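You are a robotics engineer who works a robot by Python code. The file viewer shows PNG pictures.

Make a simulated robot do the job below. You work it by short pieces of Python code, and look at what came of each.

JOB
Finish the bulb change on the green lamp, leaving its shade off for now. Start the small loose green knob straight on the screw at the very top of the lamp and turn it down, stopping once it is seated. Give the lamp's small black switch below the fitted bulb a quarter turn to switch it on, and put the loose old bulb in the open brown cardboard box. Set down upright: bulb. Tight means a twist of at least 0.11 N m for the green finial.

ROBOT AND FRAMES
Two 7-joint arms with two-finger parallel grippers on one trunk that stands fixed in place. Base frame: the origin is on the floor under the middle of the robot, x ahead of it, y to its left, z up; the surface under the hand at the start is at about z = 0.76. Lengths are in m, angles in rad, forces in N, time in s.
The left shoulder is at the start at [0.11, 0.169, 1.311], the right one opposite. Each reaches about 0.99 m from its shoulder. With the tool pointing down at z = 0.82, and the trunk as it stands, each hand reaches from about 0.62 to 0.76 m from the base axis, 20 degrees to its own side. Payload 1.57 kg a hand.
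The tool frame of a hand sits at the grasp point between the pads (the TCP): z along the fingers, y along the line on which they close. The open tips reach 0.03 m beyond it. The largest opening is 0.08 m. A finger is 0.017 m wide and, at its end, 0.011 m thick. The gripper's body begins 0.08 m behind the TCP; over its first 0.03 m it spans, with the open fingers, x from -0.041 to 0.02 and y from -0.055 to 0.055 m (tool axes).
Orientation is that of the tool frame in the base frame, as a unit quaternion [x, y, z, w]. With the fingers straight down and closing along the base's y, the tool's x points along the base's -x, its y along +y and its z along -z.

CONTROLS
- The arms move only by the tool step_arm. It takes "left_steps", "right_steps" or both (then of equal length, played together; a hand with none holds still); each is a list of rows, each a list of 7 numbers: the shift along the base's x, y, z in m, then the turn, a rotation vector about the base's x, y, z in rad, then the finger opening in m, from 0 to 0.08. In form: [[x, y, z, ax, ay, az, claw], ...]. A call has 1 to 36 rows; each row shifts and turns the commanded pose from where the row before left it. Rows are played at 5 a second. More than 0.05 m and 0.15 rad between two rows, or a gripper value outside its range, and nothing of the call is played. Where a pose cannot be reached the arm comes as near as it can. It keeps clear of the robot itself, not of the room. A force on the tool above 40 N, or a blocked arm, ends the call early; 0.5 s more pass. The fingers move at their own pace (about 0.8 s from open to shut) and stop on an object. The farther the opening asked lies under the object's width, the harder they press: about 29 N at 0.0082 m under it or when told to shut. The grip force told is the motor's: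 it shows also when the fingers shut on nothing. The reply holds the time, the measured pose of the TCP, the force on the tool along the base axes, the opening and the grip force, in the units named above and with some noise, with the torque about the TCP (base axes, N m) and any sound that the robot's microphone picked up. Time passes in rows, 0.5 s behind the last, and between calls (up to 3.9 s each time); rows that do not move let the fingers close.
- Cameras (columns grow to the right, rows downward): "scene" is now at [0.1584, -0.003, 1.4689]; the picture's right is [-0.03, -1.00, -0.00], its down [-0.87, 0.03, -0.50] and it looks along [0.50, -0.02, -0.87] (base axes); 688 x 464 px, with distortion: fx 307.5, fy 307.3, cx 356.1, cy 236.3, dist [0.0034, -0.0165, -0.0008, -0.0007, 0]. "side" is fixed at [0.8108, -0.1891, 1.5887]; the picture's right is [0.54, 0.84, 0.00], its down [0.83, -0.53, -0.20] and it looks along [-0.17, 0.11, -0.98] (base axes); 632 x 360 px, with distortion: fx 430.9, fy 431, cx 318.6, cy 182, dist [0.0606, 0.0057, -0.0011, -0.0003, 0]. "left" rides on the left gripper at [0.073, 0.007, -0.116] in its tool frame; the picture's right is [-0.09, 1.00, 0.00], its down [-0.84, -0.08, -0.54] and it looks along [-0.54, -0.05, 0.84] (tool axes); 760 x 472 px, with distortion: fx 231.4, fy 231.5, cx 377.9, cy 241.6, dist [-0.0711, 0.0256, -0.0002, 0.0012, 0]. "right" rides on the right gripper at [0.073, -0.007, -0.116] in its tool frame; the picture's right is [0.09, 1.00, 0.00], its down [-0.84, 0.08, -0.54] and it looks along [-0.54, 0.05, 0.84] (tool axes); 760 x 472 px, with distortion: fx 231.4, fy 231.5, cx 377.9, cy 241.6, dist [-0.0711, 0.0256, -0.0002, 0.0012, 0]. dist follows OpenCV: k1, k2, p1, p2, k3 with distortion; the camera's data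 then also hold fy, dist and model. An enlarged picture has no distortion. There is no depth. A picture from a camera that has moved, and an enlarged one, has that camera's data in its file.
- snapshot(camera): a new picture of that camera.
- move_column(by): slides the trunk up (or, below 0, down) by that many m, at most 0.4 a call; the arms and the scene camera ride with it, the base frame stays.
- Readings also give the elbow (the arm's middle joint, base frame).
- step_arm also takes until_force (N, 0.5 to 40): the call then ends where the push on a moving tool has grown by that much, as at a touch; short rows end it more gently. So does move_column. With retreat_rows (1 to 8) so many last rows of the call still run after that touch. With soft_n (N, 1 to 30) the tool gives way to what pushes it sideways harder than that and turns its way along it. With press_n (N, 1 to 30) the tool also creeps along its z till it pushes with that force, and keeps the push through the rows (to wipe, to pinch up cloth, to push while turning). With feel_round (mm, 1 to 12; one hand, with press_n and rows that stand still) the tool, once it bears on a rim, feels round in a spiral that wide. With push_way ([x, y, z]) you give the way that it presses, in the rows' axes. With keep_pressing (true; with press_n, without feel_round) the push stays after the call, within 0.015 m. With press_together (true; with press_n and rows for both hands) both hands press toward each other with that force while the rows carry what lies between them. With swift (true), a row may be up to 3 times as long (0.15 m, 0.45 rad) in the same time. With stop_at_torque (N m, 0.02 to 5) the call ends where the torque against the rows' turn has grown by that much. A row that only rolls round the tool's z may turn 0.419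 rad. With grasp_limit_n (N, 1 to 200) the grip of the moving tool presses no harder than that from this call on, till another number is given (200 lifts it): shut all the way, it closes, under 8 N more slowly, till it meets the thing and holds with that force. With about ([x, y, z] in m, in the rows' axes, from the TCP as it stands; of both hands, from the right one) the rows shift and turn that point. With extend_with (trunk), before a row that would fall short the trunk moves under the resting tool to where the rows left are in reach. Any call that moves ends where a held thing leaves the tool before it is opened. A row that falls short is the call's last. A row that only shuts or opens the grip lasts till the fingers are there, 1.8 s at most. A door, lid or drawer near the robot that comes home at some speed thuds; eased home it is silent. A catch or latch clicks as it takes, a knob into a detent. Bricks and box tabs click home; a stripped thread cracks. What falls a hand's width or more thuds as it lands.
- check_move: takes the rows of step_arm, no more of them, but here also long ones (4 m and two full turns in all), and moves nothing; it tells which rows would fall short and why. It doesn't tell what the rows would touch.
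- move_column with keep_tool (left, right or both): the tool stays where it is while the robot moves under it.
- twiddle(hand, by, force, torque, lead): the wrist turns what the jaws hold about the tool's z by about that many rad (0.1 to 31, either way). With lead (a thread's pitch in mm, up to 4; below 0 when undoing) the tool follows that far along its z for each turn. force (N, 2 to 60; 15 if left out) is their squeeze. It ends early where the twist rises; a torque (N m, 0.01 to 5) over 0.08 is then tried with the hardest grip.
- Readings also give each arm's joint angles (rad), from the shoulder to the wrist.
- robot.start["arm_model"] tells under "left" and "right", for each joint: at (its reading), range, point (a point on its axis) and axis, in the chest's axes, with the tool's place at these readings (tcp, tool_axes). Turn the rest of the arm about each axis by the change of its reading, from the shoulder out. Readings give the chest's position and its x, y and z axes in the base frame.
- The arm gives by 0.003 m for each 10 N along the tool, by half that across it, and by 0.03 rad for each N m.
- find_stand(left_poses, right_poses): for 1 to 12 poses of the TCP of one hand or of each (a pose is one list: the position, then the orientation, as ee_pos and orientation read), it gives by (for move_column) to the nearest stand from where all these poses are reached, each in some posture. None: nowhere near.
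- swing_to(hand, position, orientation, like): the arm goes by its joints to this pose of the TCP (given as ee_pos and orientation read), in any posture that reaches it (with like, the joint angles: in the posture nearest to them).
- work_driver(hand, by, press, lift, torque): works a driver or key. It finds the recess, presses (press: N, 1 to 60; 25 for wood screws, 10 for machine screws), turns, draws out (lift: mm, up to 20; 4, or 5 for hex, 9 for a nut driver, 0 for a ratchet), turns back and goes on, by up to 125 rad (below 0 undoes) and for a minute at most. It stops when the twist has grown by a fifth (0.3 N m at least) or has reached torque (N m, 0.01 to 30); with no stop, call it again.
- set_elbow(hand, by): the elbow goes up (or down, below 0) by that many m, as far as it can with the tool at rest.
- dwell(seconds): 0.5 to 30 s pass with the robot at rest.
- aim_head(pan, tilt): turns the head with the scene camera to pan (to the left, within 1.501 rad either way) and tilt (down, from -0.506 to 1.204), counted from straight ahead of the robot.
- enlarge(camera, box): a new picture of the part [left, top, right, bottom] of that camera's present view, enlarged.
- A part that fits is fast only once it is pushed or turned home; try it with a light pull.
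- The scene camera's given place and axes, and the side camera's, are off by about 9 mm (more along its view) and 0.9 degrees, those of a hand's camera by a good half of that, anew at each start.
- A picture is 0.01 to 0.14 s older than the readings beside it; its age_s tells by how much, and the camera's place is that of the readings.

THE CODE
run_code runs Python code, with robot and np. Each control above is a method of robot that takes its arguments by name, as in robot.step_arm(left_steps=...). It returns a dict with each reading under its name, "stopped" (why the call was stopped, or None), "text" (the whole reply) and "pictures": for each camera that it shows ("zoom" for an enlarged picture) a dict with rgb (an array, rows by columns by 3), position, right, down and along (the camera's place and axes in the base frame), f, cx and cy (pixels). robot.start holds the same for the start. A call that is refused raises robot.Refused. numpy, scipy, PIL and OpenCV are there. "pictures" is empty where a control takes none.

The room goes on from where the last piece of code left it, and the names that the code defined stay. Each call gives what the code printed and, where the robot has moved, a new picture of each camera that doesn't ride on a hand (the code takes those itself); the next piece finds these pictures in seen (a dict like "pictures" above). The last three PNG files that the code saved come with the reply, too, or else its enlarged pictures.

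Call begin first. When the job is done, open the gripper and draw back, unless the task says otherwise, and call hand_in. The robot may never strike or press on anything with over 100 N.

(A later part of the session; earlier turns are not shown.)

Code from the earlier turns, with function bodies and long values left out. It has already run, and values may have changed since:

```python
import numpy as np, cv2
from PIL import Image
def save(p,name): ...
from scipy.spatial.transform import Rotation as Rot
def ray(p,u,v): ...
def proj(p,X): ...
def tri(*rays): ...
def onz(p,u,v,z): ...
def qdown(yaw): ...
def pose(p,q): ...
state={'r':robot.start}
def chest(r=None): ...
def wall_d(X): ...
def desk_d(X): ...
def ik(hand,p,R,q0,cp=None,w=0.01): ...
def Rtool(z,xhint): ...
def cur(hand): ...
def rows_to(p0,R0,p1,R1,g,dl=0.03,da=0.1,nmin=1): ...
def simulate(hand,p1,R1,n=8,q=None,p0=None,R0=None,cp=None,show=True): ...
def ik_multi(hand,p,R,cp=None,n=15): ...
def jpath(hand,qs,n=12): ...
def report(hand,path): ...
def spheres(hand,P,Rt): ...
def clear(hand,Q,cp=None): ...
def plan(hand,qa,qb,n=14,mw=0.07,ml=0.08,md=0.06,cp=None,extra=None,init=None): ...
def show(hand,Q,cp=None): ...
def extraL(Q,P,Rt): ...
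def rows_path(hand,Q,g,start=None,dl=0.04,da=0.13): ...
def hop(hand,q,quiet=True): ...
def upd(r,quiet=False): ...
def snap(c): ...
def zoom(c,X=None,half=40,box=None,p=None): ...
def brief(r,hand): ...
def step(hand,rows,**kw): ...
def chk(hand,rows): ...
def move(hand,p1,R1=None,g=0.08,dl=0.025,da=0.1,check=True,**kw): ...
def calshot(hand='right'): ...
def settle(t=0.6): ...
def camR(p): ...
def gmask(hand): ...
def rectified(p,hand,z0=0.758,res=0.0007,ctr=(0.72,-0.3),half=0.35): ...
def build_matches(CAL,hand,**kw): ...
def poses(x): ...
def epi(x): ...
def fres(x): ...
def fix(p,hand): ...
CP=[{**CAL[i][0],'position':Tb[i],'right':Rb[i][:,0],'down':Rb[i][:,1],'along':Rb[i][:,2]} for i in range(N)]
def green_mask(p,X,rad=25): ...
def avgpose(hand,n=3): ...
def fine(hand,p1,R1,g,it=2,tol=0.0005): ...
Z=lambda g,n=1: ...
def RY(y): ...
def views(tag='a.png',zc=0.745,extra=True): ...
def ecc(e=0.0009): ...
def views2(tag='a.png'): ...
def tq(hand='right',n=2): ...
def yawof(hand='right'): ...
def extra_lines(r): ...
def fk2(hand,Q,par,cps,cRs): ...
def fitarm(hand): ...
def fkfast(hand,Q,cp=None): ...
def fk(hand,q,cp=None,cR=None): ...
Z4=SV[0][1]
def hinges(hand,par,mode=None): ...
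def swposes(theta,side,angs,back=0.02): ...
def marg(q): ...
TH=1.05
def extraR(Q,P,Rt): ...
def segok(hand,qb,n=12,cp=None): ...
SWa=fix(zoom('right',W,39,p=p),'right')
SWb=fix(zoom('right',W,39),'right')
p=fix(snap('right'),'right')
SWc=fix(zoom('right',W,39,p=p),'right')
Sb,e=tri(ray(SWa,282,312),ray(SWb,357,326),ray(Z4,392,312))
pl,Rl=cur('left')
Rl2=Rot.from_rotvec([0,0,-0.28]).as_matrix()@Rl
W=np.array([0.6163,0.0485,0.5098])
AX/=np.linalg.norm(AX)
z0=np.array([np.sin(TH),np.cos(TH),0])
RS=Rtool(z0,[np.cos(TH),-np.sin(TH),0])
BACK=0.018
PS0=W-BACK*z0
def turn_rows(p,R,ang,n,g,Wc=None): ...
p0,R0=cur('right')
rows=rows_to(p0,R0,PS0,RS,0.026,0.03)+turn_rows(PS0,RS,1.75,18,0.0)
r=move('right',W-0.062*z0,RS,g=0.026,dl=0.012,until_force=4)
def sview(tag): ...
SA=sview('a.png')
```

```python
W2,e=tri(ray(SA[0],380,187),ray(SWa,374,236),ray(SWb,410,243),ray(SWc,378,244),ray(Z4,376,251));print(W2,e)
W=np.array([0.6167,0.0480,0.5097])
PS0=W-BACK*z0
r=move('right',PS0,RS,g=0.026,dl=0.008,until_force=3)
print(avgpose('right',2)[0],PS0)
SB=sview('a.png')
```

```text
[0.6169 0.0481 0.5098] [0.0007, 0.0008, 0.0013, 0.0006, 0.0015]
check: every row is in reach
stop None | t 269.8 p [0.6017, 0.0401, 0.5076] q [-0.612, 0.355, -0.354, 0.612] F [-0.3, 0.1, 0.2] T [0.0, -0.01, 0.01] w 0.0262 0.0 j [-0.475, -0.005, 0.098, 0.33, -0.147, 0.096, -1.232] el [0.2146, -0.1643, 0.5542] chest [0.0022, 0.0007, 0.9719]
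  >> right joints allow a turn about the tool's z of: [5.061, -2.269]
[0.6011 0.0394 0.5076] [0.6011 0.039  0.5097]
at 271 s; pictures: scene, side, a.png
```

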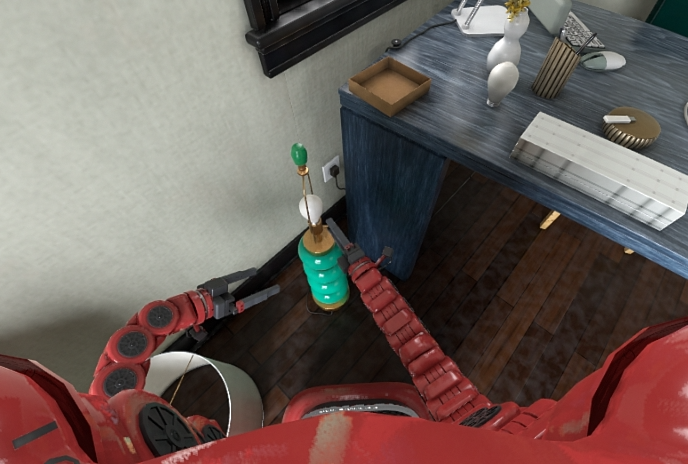

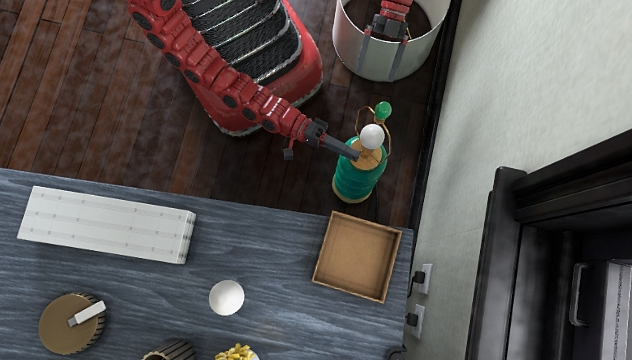

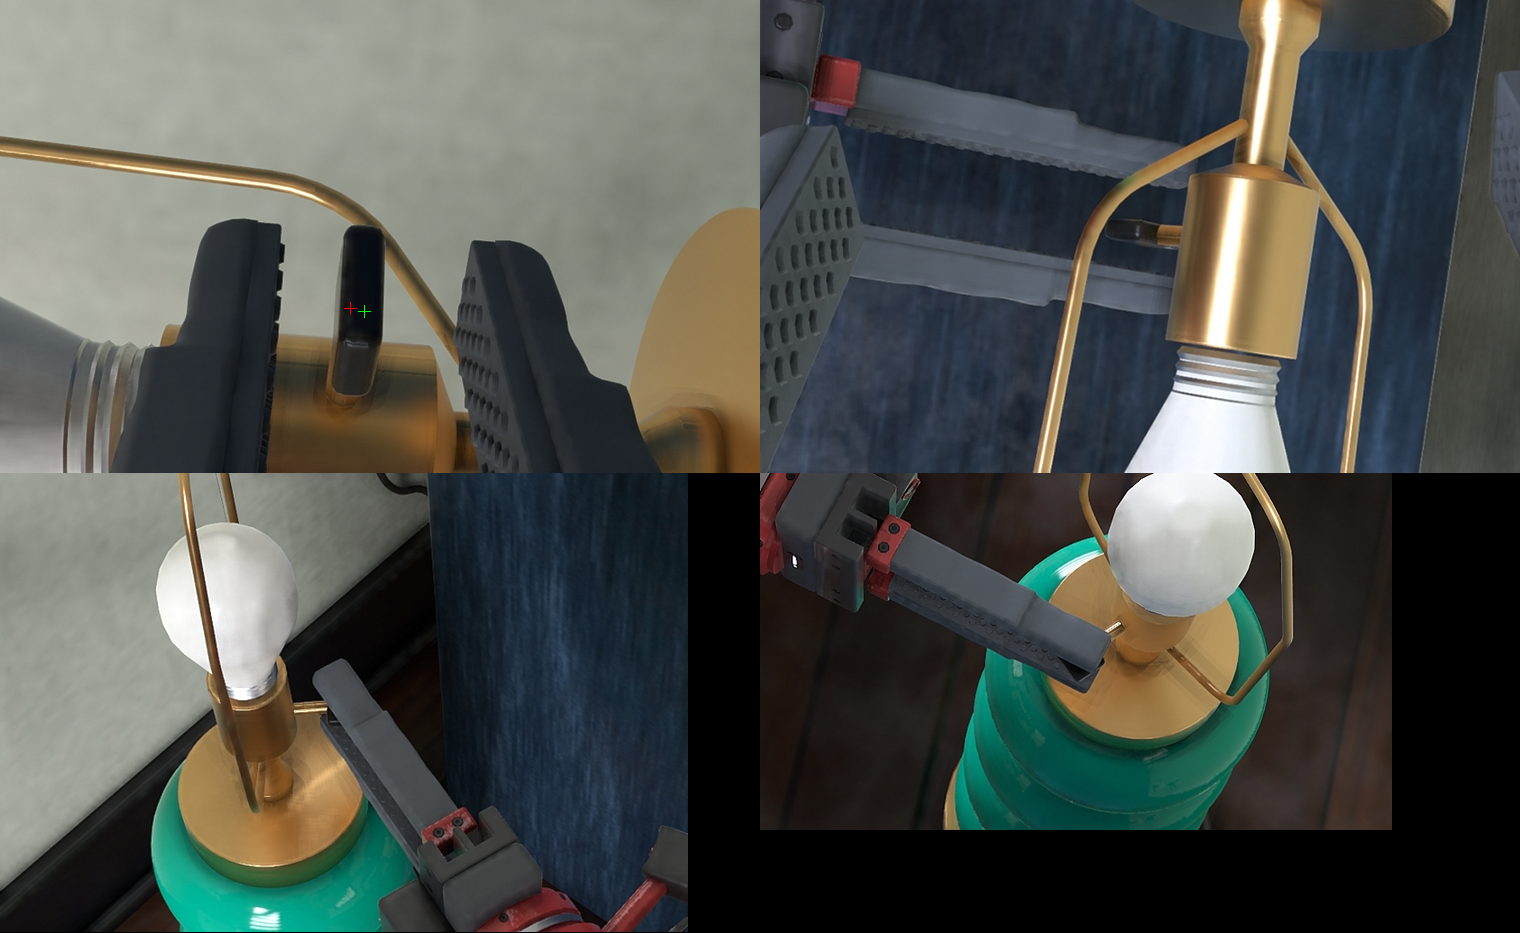

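```python
r=step('right',[[0,0,0.0013,0,0,0,0.018]]+Z(0.012,2))
T0,F0=tq(n=3);print('free',T0,F0)
r=step('right',Z(0.008)+Z(0.004)+Z(0.0,3),grasp_limit_n=15)
def swt(n=2):
    T,F=tq(n=n);p,R=cur('right');lever=BACK*R[:,2]
    Tw=(T-T0)-np.cross(lever,F-F0)
    ang=Rot.from_matrix(R@RS.T).as_rotvec()@AX
    print('ang %.3f'%ang,'twist %.3f'%(Tw@AX),'F',np.round(F-F0,1),'pivot',np.round(p+lever,4),'w',state['r']['right_grip_width'],'j',np.round(state['r']['right_joint angles'],2));return ang,Tw@AX,F-F0
def swturn(da,n,shift=(0,0,0),**kw):
    p,R=cur('right')
    rows=[[*(float(x)/n for x in shift),*(float(x) for x in AX*da/n),0.0] for _ in range(n)]
    r=robot.step_arm(right_steps=rows,about=[float(x) for x in BACK*R[:,2]],**kw);upd(r,True);extra_lines(r);return r
swt()
for i in range(3):
    r=swturn(0.08,3,stop_at_torque=0.2);a,tw,F=swt()
    if r['stopped'] or abs(tw)>0.15 or np.linalg.norm(F)>8: break
SB=sview('a.png')
```

```text
stop None | t 271.7 p [0.6022, 0.0404, 0.5092] q [-0.611, 0.353, -0.356, 0.613] F [-0.8, 0.6, 0.5] T [0.0, 0.02, -0.01] w 0.012 0.0 j [-0.471, -0.005, 0.096, 0.33, -0.15, 0.096, -1.237] el [0.2148, -0.1637, 0.5522] chest [0.0021, 0.0007, 0.9719]
  >> right joints allow a turn about the tool's z of: [5.061, -2.443]
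free [0.0067 0.     0.0033] [-0.1667  0.4667  0.3667]
stop None | t 274.6 p [0.6006, 0.0394, 0.5106] q [-0.611, 0.354, -0.355, 0.612] F [-1.5, 0.2, 1.1] T [-0.02, 0.02, -0.2] w 0.0061 14.2 j [-0.475, -0.007, 0.098, 0.332, -0.147, 0.093, -1.232] el [0.214, -0.1652, 0.5549] chest [0.0019, 0.0006, 0.9719]
  >> right joints allow a turn about the tool's z of: [5.061, -2.443]
ang -0.002 twist 0.055 F [-0.8 -1.2  1. ] pivot [0.6162 0.0484 0.5106] w 0.0061 j [-0.47 -0.01  0.1   0.33 -0.15  0.09 -1.23]
ang 0.072 twist -0.045 F [ 2.6 -0.9 -0.2] pivot [0.6158 0.0494 0.5095] w 0.0061 j [-0.5  -0.02  0.12  0.36 -0.12  0.04 -1.17]
ang 0.154 twist -0.003 F [ 2.6 -3.2  1.3] pivot [0.6162 0.0489 0.5112] w 0.0061 j [-0.55 -0.02  0.17  0.38 -0.06 -0.01 -1.1 ]
ang 0.233 twist -0.024 F [-2.  -1.5 -1.1] pivot [0.6174 0.0492 0.5115] w 0.0061 j [-0.58 -0.03  0.22  0.4   0.02 -0.06 -1.03]
at 282 s; pictures: scene, side, a.png
```

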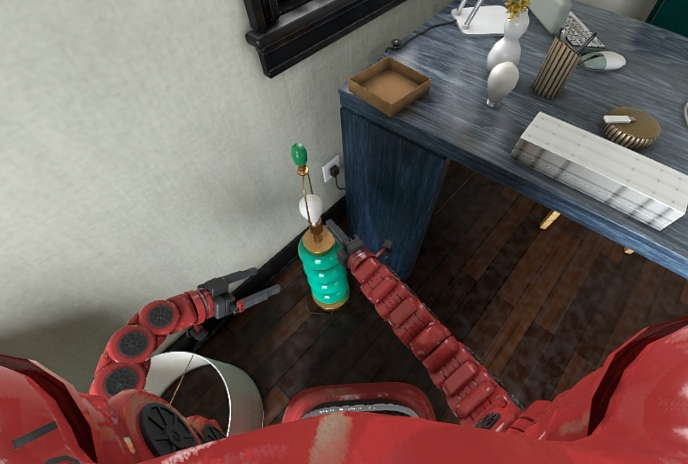

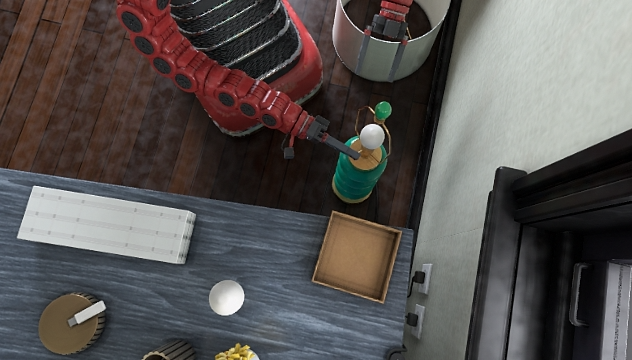

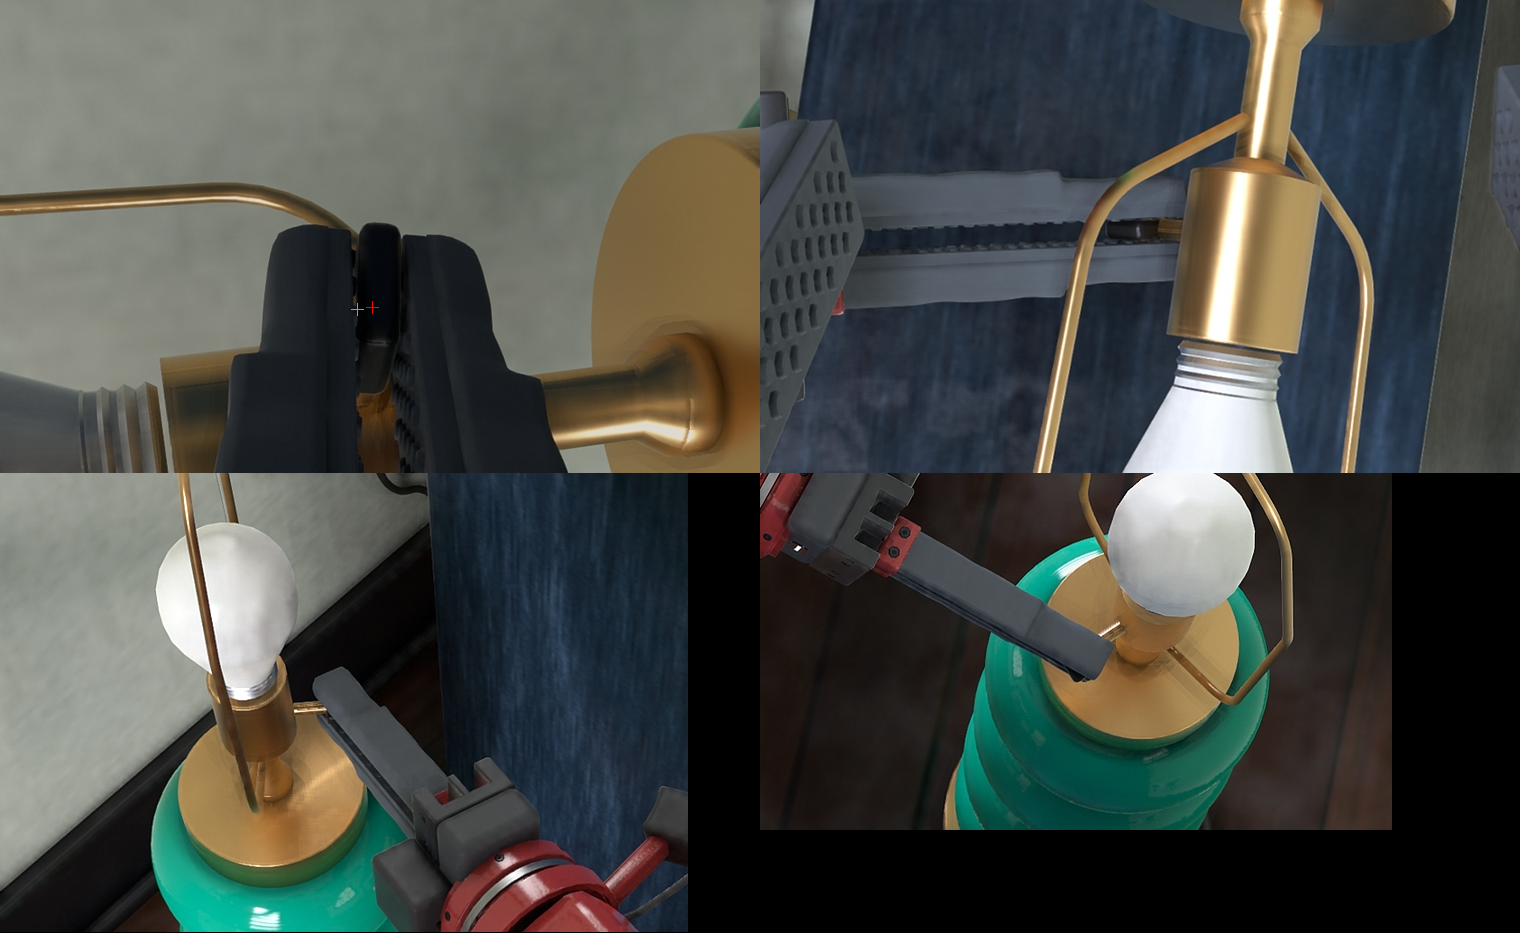

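```python
for i in range(8):
    if a>1.35: break
    sh=np.clip(F*0.00008,-0.0006,0.0006)
    r=swturn(0.15,4,shift=sh,stop_at_torque=0.2);a,tw,F=swt()
    if r['stopped'] or abs(tw)>0.15 or np.linalg.norm(F)>9: break
print(state['r']['right_elbow'],desk_d(state['r']['right_elbow']))
SB=sview('a.png')
```

```text
ang 0.389 twist -0.021 F [-1.9 -0.7  0.8] pivot [0.6163 0.0475 0.5117] w 0.0061 j [-0.63 -0.03  0.33  0.43  0.23 -0.13 -0.93]
ang 0.532 twist -0.027 F [-1.9  2.2  2.7] pivot [0.6176 0.0484 0.5108] w 0.006 j [-0.65 -0.03  0.43  0.44  0.48 -0.19 -0.88]
ang 0.685 twist -0.001 F [ 1.9 -1.6  2.4] pivot [0.6174 0.0486 0.5101] w 0.006 j [-0.64 -0.    0.48  0.45  0.74 -0.24 -0.91]
ang 0.839 twist 0.000 F [-2.3  1.9 -0.6] pivot [0.6172 0.0484 0.5115] w 0.0061 j [-0.61  0.03  0.49  0.44  0.94 -0.3  -1.  ]
  >> heard: click, click
ang 0.990 twist -0.019 F [0.1 0.6 3. ] pivot [0.6183 0.048  0.5111] w 0.0061 j [-0.57  0.07  0.47  0.43  1.05 -0.37 -1.07]
ang 1.134 twist -0.001 F [-0.6  2.7  1.2] pivot [0.6179 0.0484 0.5122] w 0.0061 j [-0.55  0.11  0.44  0.4   1.1  -0.44 -1.11]
ang 1.285 twist 0.010 F [1.3 1.5 2.2] pivot [0.6181 0.048  0.5115] w 0.0062 j [-0.56  0.16  0.41  0.36  1.12 -0.5  -1.15]
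ang 1.437 twist 0.031 F [4.7 0.2 5.8] pivot [0.6193 0.0476 0.5123] w 0.0061 j [-0.57  0.2   0.39  0.31  1.11 -0.55 -1.2 ]
[0.4109, -0.1631, 0.7172] 0.2108972
at 299 s; pictures: scene, side, a.png
```

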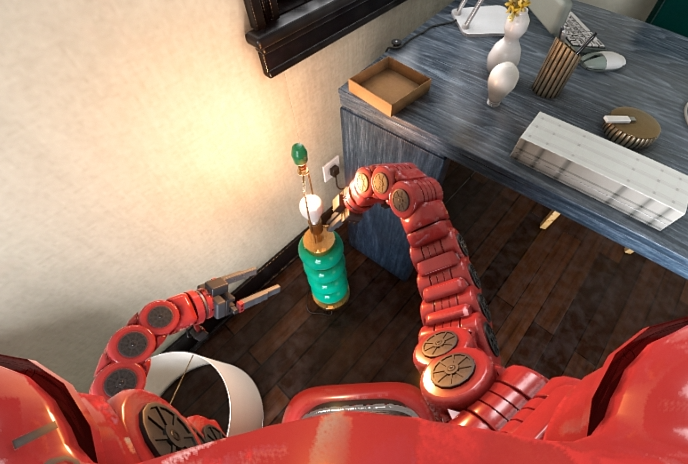

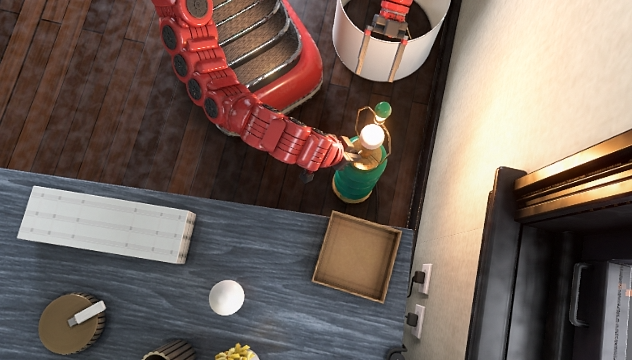

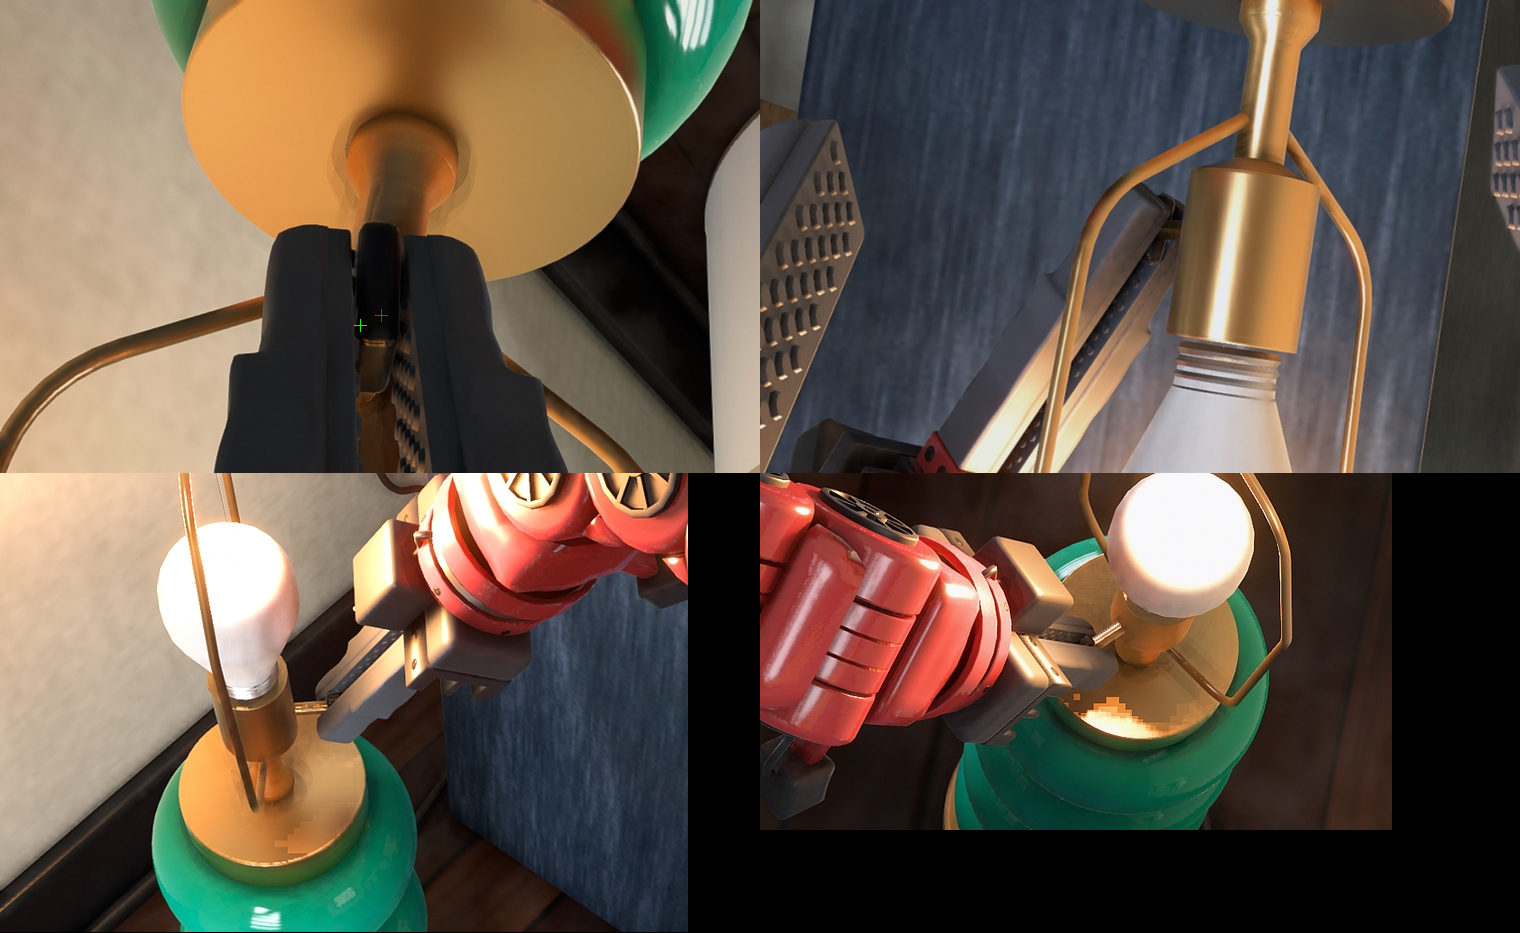

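```python
sh=np.clip(F*0.00012,-0.0008,0.0008)
r=swturn(1.57-a,4,shift=sh,stop_at_torque=0.12);a,tw,F=swt()
r=step('right',Z(0.008)+Z(0.014)+Z(0.022,3))
swt()
SB=sview('a.png')
```

```text
ang 1.566 twist -0.019 F [ 1.5 -3.1  1.1] pivot [0.6185 0.0476 0.5118] w 0.006 j [-0.6   0.25  0.38  0.25  1.06 -0.58 -1.26]
stop None | t 302.8 p [0.6185, 0.0406, 0.5272] q [0.689, -0.68, -0.178, -0.177] F [0.1, 0.3, 0.0] T [-0.02, 0.01, 0.01] w 0.0219 0.2 j [-0.599, 0.253, 0.375, 0.253, 1.052, -0.581, -1.257] el [0.4331, -0.1456, 0.7305] chest [0.0025, 0.0, 0.9709]
  >> right joints allow a turn about the tool's z of: [4.887, -1.745]
ang 1.569 twist 0.004 F [ 0.3 -0.6 -0.5] pivot [0.6184 0.0493 0.5115] w 0.0219 j [-0.6   0.25  0.38  0.25  1.05 -0.58 -1.26]
at 304 s; pictures: scene, side, a.png
```

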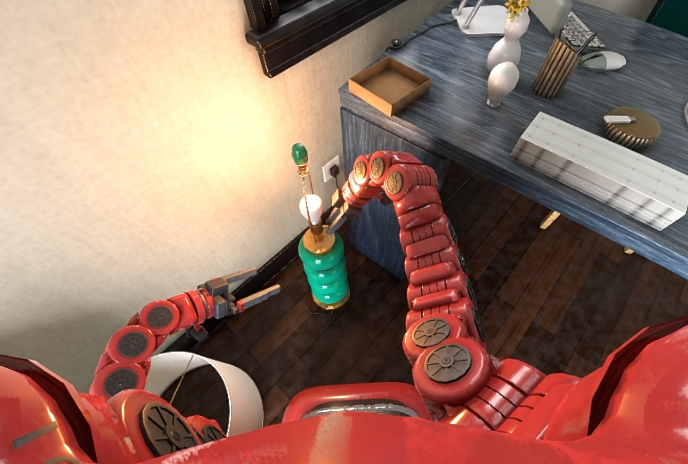

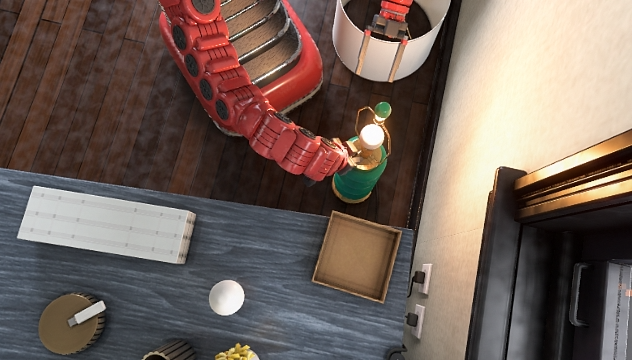

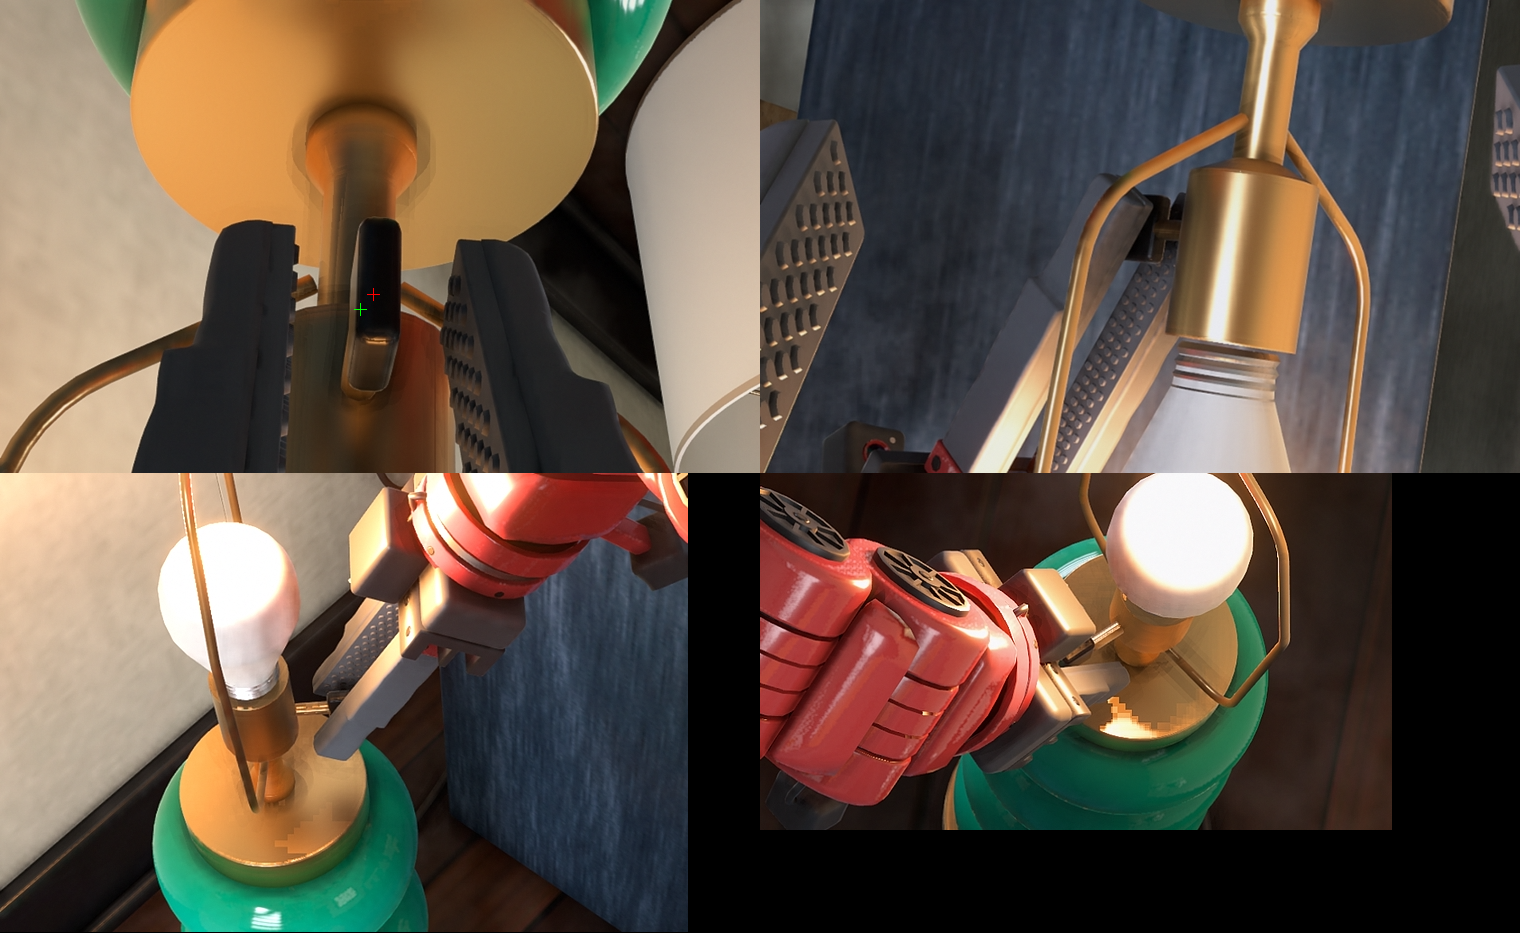

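```python
p0,R0=cur('right')
p1=p0-0.036*R0[:,2]
R2_=Rot.from_rotvec(AX*-0.45).as_matrix()@R0;p2=np.array([0.53,-0.01,0.57])
rows=rows_to(p0,R0,p1,R0,0.022,0.008)+rows_to(p1,R0,p2,R2_,0.022,0.012,0.06)
q=state['r']['right_joint angles'];qs=[]
for pp_,RR in [(p1,R0),((p1+p2)/2,Rot.from_rotvec(AX*-0.22).as_matrix()@R0),(p2,R2_)]:
    q,e=ik('right',pp_,RR,q);qs.append(q)
show('right',np.array(qs))
if chk('right',rows): r=step('right',rows,until_force=4)
settle()
save(zoom('side',box=[330,95,410,185]),'a.png')
```

```text
0 [-0.57  0.25  0.41  0.27  1.13 -0.61 -1.22] tcp [0.62 0.02 0.56] z [-0.    0.49 -0.87] wr [ 0.58 -0.12  0.77] el [ 0.35 -0.16  0.75] w0.22 l-0.02 d0.06 b0.02
1 [-0.38  0.14  0.46  0.44  1.32 -0.55 -0.99] tcp [0.57 0.01 0.56] z [ 0.19  0.49 -0.85] wr [ 0.49 -0.14  0.77] el [ 0.29 -0.22  0.72] w0.26 l-0.01 d0.10 b0.00
2 [-0.12  0.06  0.47  0.57  1.26 -0.48 -0.89] tcp [ 0.53 -0.01  0.57] z [ 0.38  0.49 -0.79] wr [ 0.41 -0.16  0.75] el [ 0.23 -0.26  0.7 ] w0.30 l0.01 d0.14 b-0.00
check: every row is in reach
stop None | t 309.6 p [0.5309, -0.0102, 0.5714] q [0.711, -0.623, -0.019, -0.325] F [0.6, 0.6, 0.0] T [0.0, -0.04, 0.02] w 0.0219 0.0 j [-0.162, 0.063, 0.51, 0.567, 1.302, -0.468, -0.864] el [0.3109, -0.275, 0.7096] chest [0.001, 0.0006, 0.9697]
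  >> right joints allow a turn about the tool's z of: [4.363, -2.094]
at 310 s; pictures: scene, side, a.png
```

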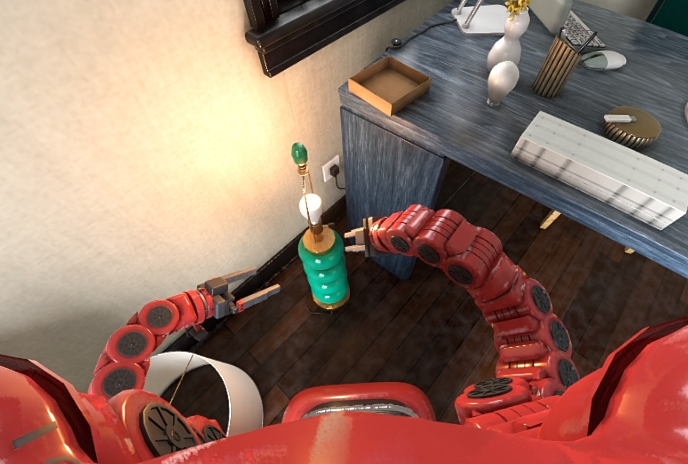

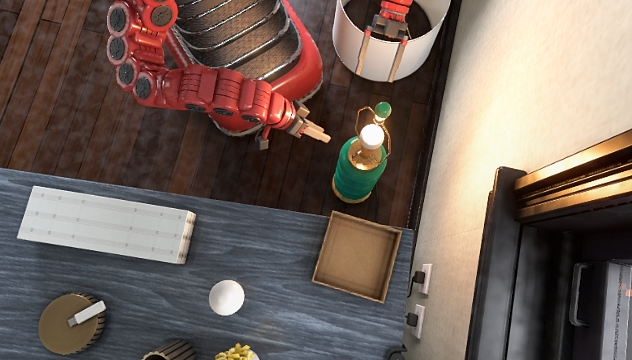

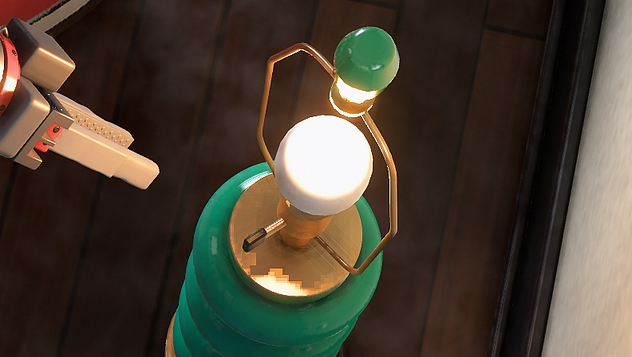

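```python
r=robot.move_column(by=0.36);upd(r,True);brief(r,'right');settle()
Image.fromarray(np.vstack([np.hstack([CP[i]['rgb'] for i in (1,6)]),np.hstack([CP[i]['rgb'] for i in (8,9)])])).save('a.png')
SC2=zoom('scene',box=[330,100,560,255]);save(SC2,'b.png')
SD2=zoom('side',box=[170,195,420,360]);save(SD2,'c.png')
```

```text
stop None | t 315.2 p [0.5309, -0.01, 0.9301] q [0.712, -0.623, -0.021, -0.324] F [0.7, 0.2, -0.1] T [-0.01, 0.0, -0.01] w 0.0219 0.1 j [-0.159, 0.063, 0.499, 0.567, 1.293, -0.473, -0.867] el [0.3116, -0.269, 1.0681] chest [0.0026, 0.0001, 1.3292]
at 316 s; pictures: scene, side, a.png, b.png, c.png
```

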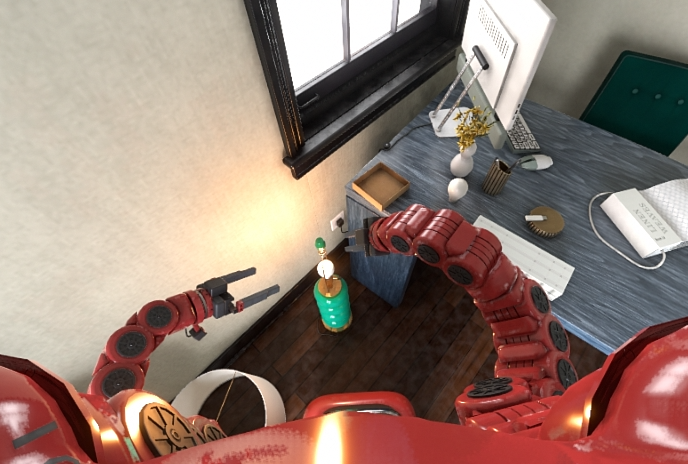

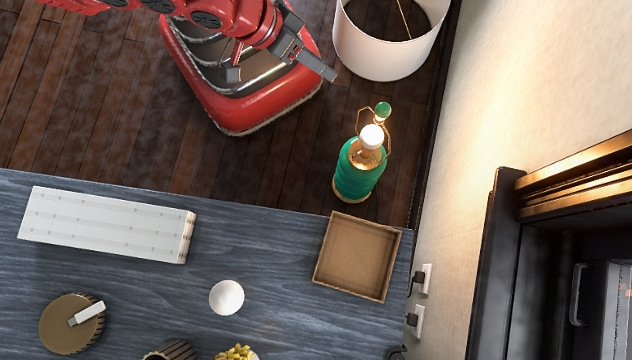

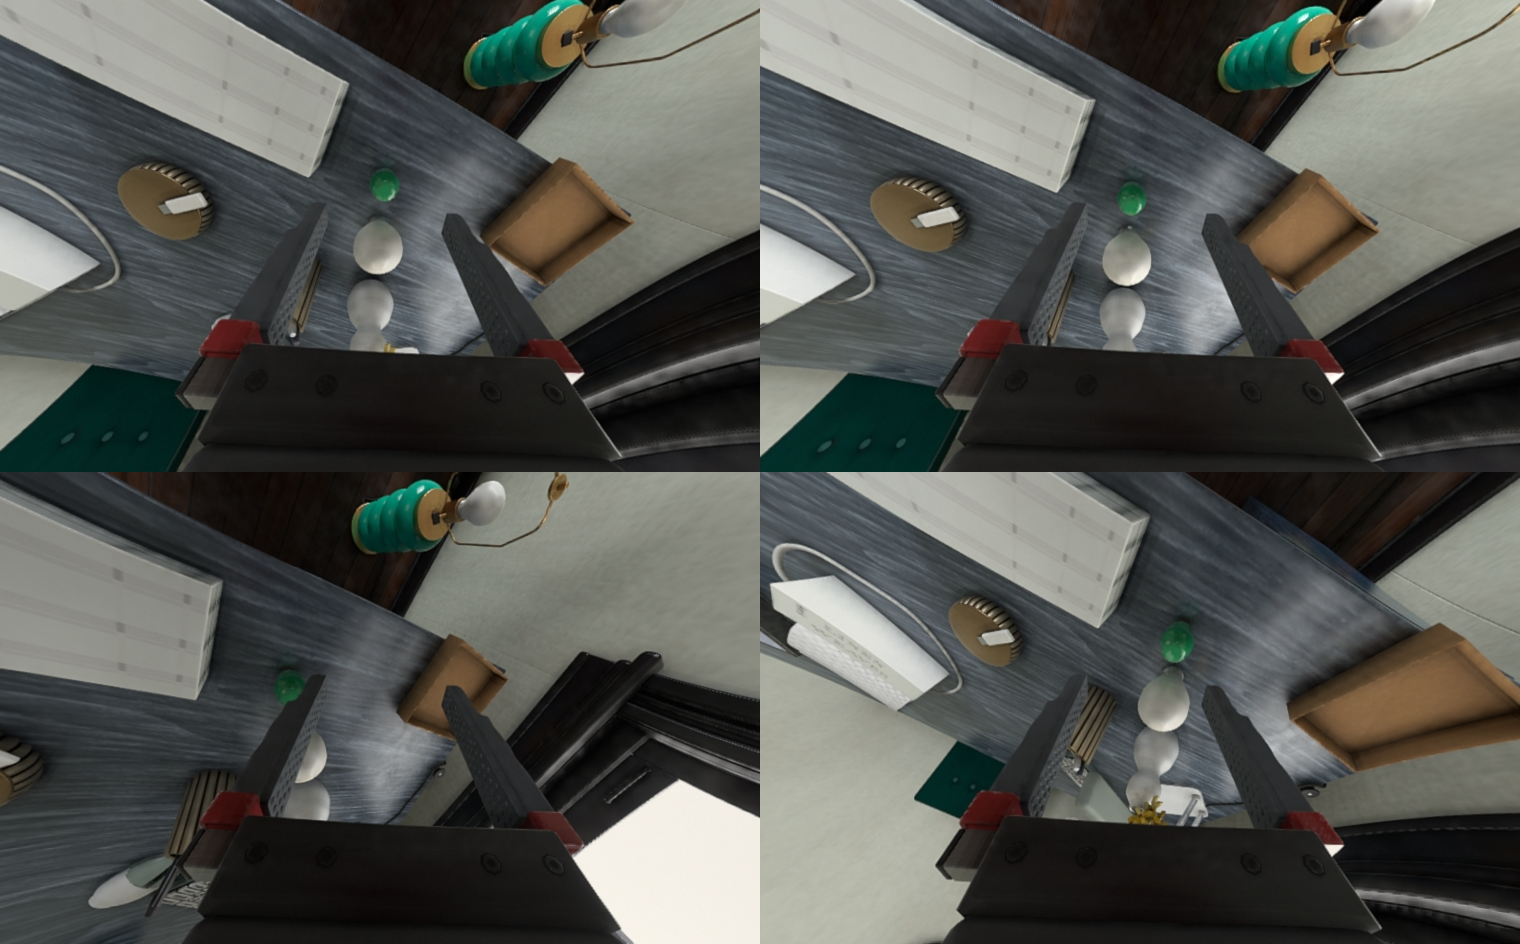

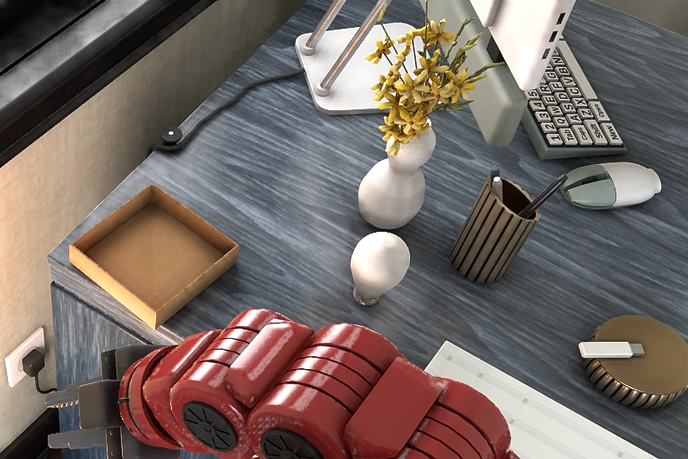

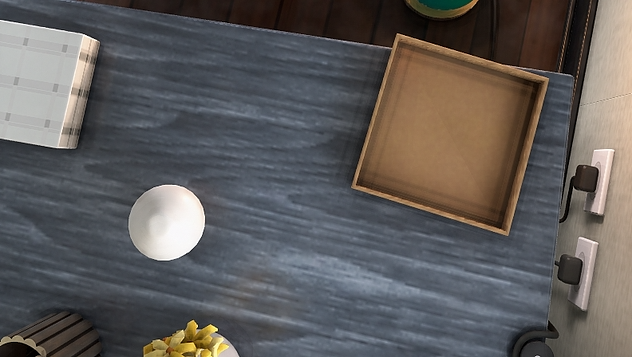

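```python
BC,e=tri(ray(CP[1],377.5,248),ray(CP[6],367,260),ray(CP[9],403,235),ray(CP[3],298,173),ray(CP[5],462,197),ray(CP[0],369,250));print('bulb',BC,e,'dia',49/231.4*((BC-CP[1]['position'])@CP[1]['along']))
c1=tri(ray(CP[1],483,237),ray(CP[9],529,246),ray(CP[4],541,152),ray(CP[2],392,272));print(c1)
c2=tri(ray(CP[1],545,286),ray(CP[9],595,298),ray(CP[4],682,126),ray(CP[2],398,338));print(c2)
zr=(c1[0][2]+c2[0][2])/2
cs=np.array([onz(CP[1],*q,zr) for q in [(569,165),(632,223),(545,286),(483,237)]]);print(cs,cs.mean(0))
cs2=np.array([onz(SD2,*q,zr) for q in [(397,34),(548,77),(507,235),(352,186)]]);print(cs2,cs2.mean(0),onz(SD2,166,222,BC[2]))
print('flower tips',tri(ray(CP[3],935-760,232),ray(CP[5],1350-760,710-472)))
BOX=cs.mean(0)
def RB(yaw,tilt): return Rot.from_euler('z',yaw).as_matrix()@Rot.from_rotvec([0,-tilt,0]).as_matrix()@RY(0)
for tilt in [0.45,0.7]:
  for y1,y2 in [(-0.3,0.0),(0,0.3),(-0.3,0.6)]:
    ps=[pose(BC,Rot.from_matrix(RB(y1,tilt)).as_quat()),pose(BC+[0,0,0.09],Rot.from_matrix(RB(y1,tilt)).as_quat()),pose([BOX[0],BOX[1],0.92],Rot.from_matrix(RB(y2,tilt)).as_quat()),pose([BOX[0],BOX[1],0.825],Rot.from_matrix(RB(y2,tilt)).as_quat())]
    print(tilt,y1,y2,robot.find_stand(right_poses=ps)['text'])
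```

```text
bulb [ 0.7674 -0.3433  0.8186] [0.0003, 0.0006, 0.0028, 0.0012, 0.0014, 0.0026] dia 0.05848292550830729
(array([ 0.8163, -0.2078,  0.7834]), [0.005, 0.0068, 0.0082, 0.0105])
(array([ 0.9282, -0.1134,  0.7839]), [0.0012, 0.0017, 0.0023, 0.0017])
[[ 0.7367 -0.1081  0.7836]
 [ 0.84   -0.0126  0.7836]
 [ 0.9301 -0.1131  0.7836]
 [ 0.81   -0.2084  0.7836]] [ 0.8292 -0.1106  0.7836]
[[ 0.7297 -0.1065  0.7836]
 [ 0.8299 -0.018   0.7836]
 [ 0.9186 -0.1207  0.7836]
 [ 0.8166 -0.2073  0.7836]] [ 0.8237 -0.1131  0.7836] [ 0.7608 -0.3454  0.8186]
flower tips (array([ 0.8366, -0.3481,  0.9051]), [0.0003, 0.0003])
0.45 -0.3 0.0 by: -0.2
0.45 0 0.3 by: -0.2
0.45 -0.3 0.6 by: None
0.7 -0.3 0.0 by: -0.2
0.7 0 0.3 by: -0.2
0.7 -0.3 0.6 by: -0.3
at 316 s; pictures: scene, side
```

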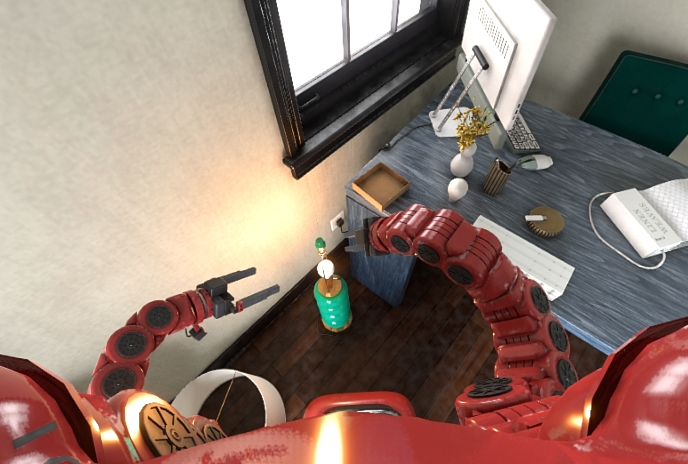

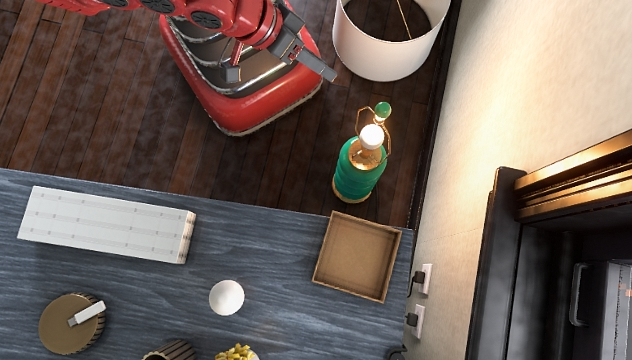

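```python
TILT=0.56;R_b=RB(-0.3,TILT);R_x=RB(0.0,TILT)
print(R_b[:,2],R_b[:,0])
cp=chest()[0]+[0,0,-0.18]
q=np.array([-0.2,0.35,0.35,0.3,0.3,-0.55,0]);qs=[]
for pp_,RR in [(BC-0.12*R_b[:,2],R_b),(BC,R_b),(BC+[-0.01,0,0.08],R_b),(np.array([0.829,-0.111,0.90]),R_x),(np.array([0.829,-0.111,0.822]),R_x)]:
    q,e=ik('right',pp_,RR,q,cp);qs.append(q);print(round(e,4))
show('right',np.array(qs),cp)
p0,R0=cur('right')
pA=BC-0.13*R_b[:,2]+[0,0,0.18];print(pA)
rows=rows_to(p0,R0,pA,R_b,0.08,0.02,0.08);print(len(rows));chk('right',rows)
q=state['r']['right_joint angles'];qs=[];rv=Rot.from_matrix(R_b@R0.T).as_rotvec()
for s_ in np.linspace(0,1,9):
    q,e=ik('right',p0+(pA-p0)*s_,Rot.from_rotvec(rv*s_).as_matrix()@R0,q);qs.append(q)
show('right',np.array(qs))
```

```text
[ 0.5075 -0.157  -0.8473] [-0.8094  0.2504 -0.5312]
0.0
0.0
0.0
0.0
0.0
0 [-0.09  0.31  0.43  0.41  0.66 -0.67  0.29] tcp [ 0.71 -0.32  0.92] z [ 0.51 -0.16 -0.85] wr [ 0.54 -0.29  1.11] el [ 0.35 -0.26  0.98] w0.41 l0.34 d0.13 b0.06
1 [-0.1   0.33  0.29  0.27  0.32 -0.52  0.08] tcp [ 0.77 -0.34  0.82] z [ 0.51 -0.16 -0.85] wr [ 0.6  -0.29  1.02] el [ 0.38 -0.23  0.96] w0.38 l0.32 d0.03 b0.07
2 [-0.12  0.36  0.34  0.3   0.37 -0.6   0.08] tcp [ 0.76 -0.34  0.9 ] z [ 0.51 -0.16 -0.85] wr [ 0.59 -0.3   1.09] el [ 0.38 -0.23  0.99] w0.39 l0.34 d0.11 b0.07
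3 [-0.32  0.44  0.16  0.19  0.06 -0.52  0.04] tcp [ 0.83 -0.11  0.9 ] z [ 0.53  0.   -0.85] wr [ 0.66 -0.11  1.1 ] el [ 0.42 -0.12  1.03] w0.17 l0.23 d0.11 b0.08
4 [-0.29  0.4   0.14  0.18  0.07 -0.46  0.06] tcp [ 0.83 -0.11  0.82] z [ 0.53  0.   -0.85] wr [ 0.66 -0.11  1.02] el [ 0.41 -0.12  1.  ] w0.17 l0.18 d0.03 b0.07
[ 0.7014 -0.3229  1.1087]
24
check: every row is in reach
0 [-0.14  0.06  0.5   0.57  1.3  -0.47 -0.87] tcp [ 0.53 -0.01  0.93] z [ 0.37  0.49 -0.79] wr [ 0.41 -0.16  1.11] el [ 0.23 -0.26  1.07] w0.30 l0.16 d0.24 b-0.00
1 [-0.03  0.07  0.5   0.59  1.29 -0.48 -0.66] tcp [ 0.55 -0.05  0.95] z [ 0.45  0.44 -0.78] wr [ 0.41 -0.19  1.13] el [ 0.23 -0.28  1.07] w0.32 l0.18 d0.23 b0.00
2 [ 0.05  0.09  0.51  0.59  1.28 -0.49 -0.46] tcp [ 0.57 -0.09  0.97] z [ 0.52  0.37 -0.77] wr [ 0.42 -0.21  1.15] el [ 0.23 -0.28  1.08] w0.34 l0.21 d0.22 b0.01
3 [ 0.1   0.12  0.51  0.59  1.27 -0.51 -0.25] tcp [ 0.59 -0.13  1.  ] z [ 0.57  0.29 -0.77] wr [ 0.42 -0.22  1.17] el [ 0.24 -0.29  1.09] w0.37 l0.24 d0.23 b0.02
4 [ 0.11  0.15  0.52  0.58  1.24 -0.54 -0.06] tcp [ 0.62 -0.17  1.02] z [ 0.6   0.19 -0.77] wr [ 0.43 -0.24  1.19] el [ 0.25 -0.3   1.1 ] w0.38 l0.28 d0.24 b0.03
5 [ 0.08  0.18  0.53  0.55  1.21 -0.56  0.11] tcp [ 0.64 -0.21  1.04] z [ 0.61  0.1  -0.79] wr [ 0.45 -0.25  1.22] el [ 0.27 -0.3   1.12] w0.38 l0.32 d0.25 b0.03
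6 [ 0.02  0.21  0.54  0.51  1.14 -0.6   0.23] tcp [ 0.66 -0.24  1.06] z [ 0.6   0.01 -0.8 ] wr [ 0.47 -0.26  1.24] el [ 0.29 -0.3   1.13] w0.39 l0.36 d0.27 b0.04
7 [-0.06  0.25  0.54  0.46  1.01 -0.63  0.3 ] tcp [ 0.68 -0.28  1.09] z [ 0.56 -0.08 -0.82] wr [ 0.5  -0.28  1.27] el [ 0.32 -0.28  1.15] w0.40 l0.41 d0.29 b0.05
8 [-0.16  0.31  0.51  0.4   0.77 -0.66  0.31] tcp [ 0.7  -0.32  1.11] z [ 0.51 -0.16 -0.85] wr [ 0.53 -0.29  1.3 ] el [ 0.35 -0.26  1.17] w0.41 l0.46 d0.32 b0.06
at 316 s; pictures: scene, side
```

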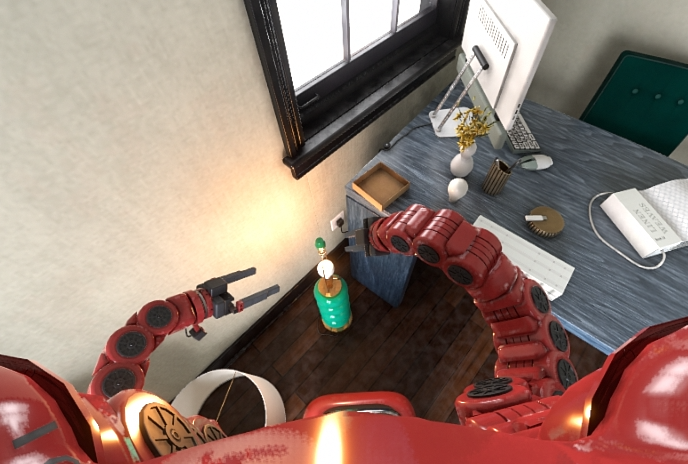

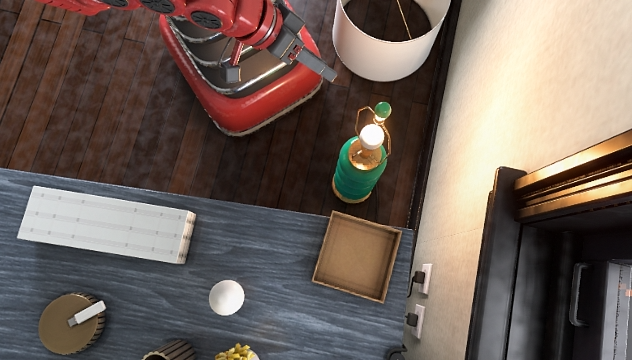

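```python
r=step('right',rows,grasp_limit_n=12)
r=robot.move_column(by=-0.18);upd(r,True);brief(r,'right');settle()
pl,Rl=cur('left');print(pl)
r=move('left',pl+[0,0,0.13],Rot.from_rotvec([0,0,0.12]).as_matrix()@Rl,g=0.08)
avgpose('right',2)
p=fix(snap('right'),'right');save(p,'a.png');B1=fix(zoom('right',BC+[0,0,-0.01],55,p=p),'right')
im=B1['rgb'].copy()
for dz in [-0.0576,0,0.037]:
    u,v=proj(B1,BC+[0,0,dz]);cv2.drawMarker(im,(int(u),int(v)),(255,0,0),cv2.MARKER_CROSS,14,1)
Image.fromarray(im).save('b.png')
save(zoom('left',[0.79,-0.23,0.83],55),'c.png')
```

```text
stop None | t 321.1 p [0.699, -0.3228, 1.1085] q [0.145, 0.95, -0.04, 0.273] F [0.4, -0.6, 0.6] T [0.04, 0.01, 0.0] w 0.08 0.0 j [-0.188, 0.307, 0.538, 0.393, 0.799, -0.656, 0.316] el [0.4102, -0.2966, 1.209] chest [0.0036, 0.0017, 1.3337]
  >> right joints allow a turn about the tool's z of: [2.618, -3.316]
stop None | t 323.9 p [0.6988, -0.3224, 0.9307] q [0.145, 0.95, -0.042, 0.273] F [-1.1, 0.2, 0.6] T [0.01, 0.0, -0.01] w 0.08 0.1 j [-0.199, 0.309, 0.539, 0.391, 0.794, -0.656, 0.312] el [0.4125, -0.2913, 1.0277] chest [0.0023, 0.0003, 1.1529]
[0.4517 0.2238 0.7147]
check: every row is in reach
stop None | t 326.3 p [0.4497, 0.2252, 0.8431] q [0.207, 0.855, -0.227, 0.417] F [-0.2, 0.0, -1.4] T [0.02, -0.01, 0.01] w 0.0798 0.1 j [1.004, 0.056, 0.421, 0.634, 1.922, -0.492, -0.346] el [0.1223, 0.3731, 0.8878] chest [0.0031, 0.0004, 1.1507]
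  >> left joints allow a turn about the tool's z of: [2.618, -3.316]
at 327 s; pictures: scene, side, a.png, b.png, c.png
```

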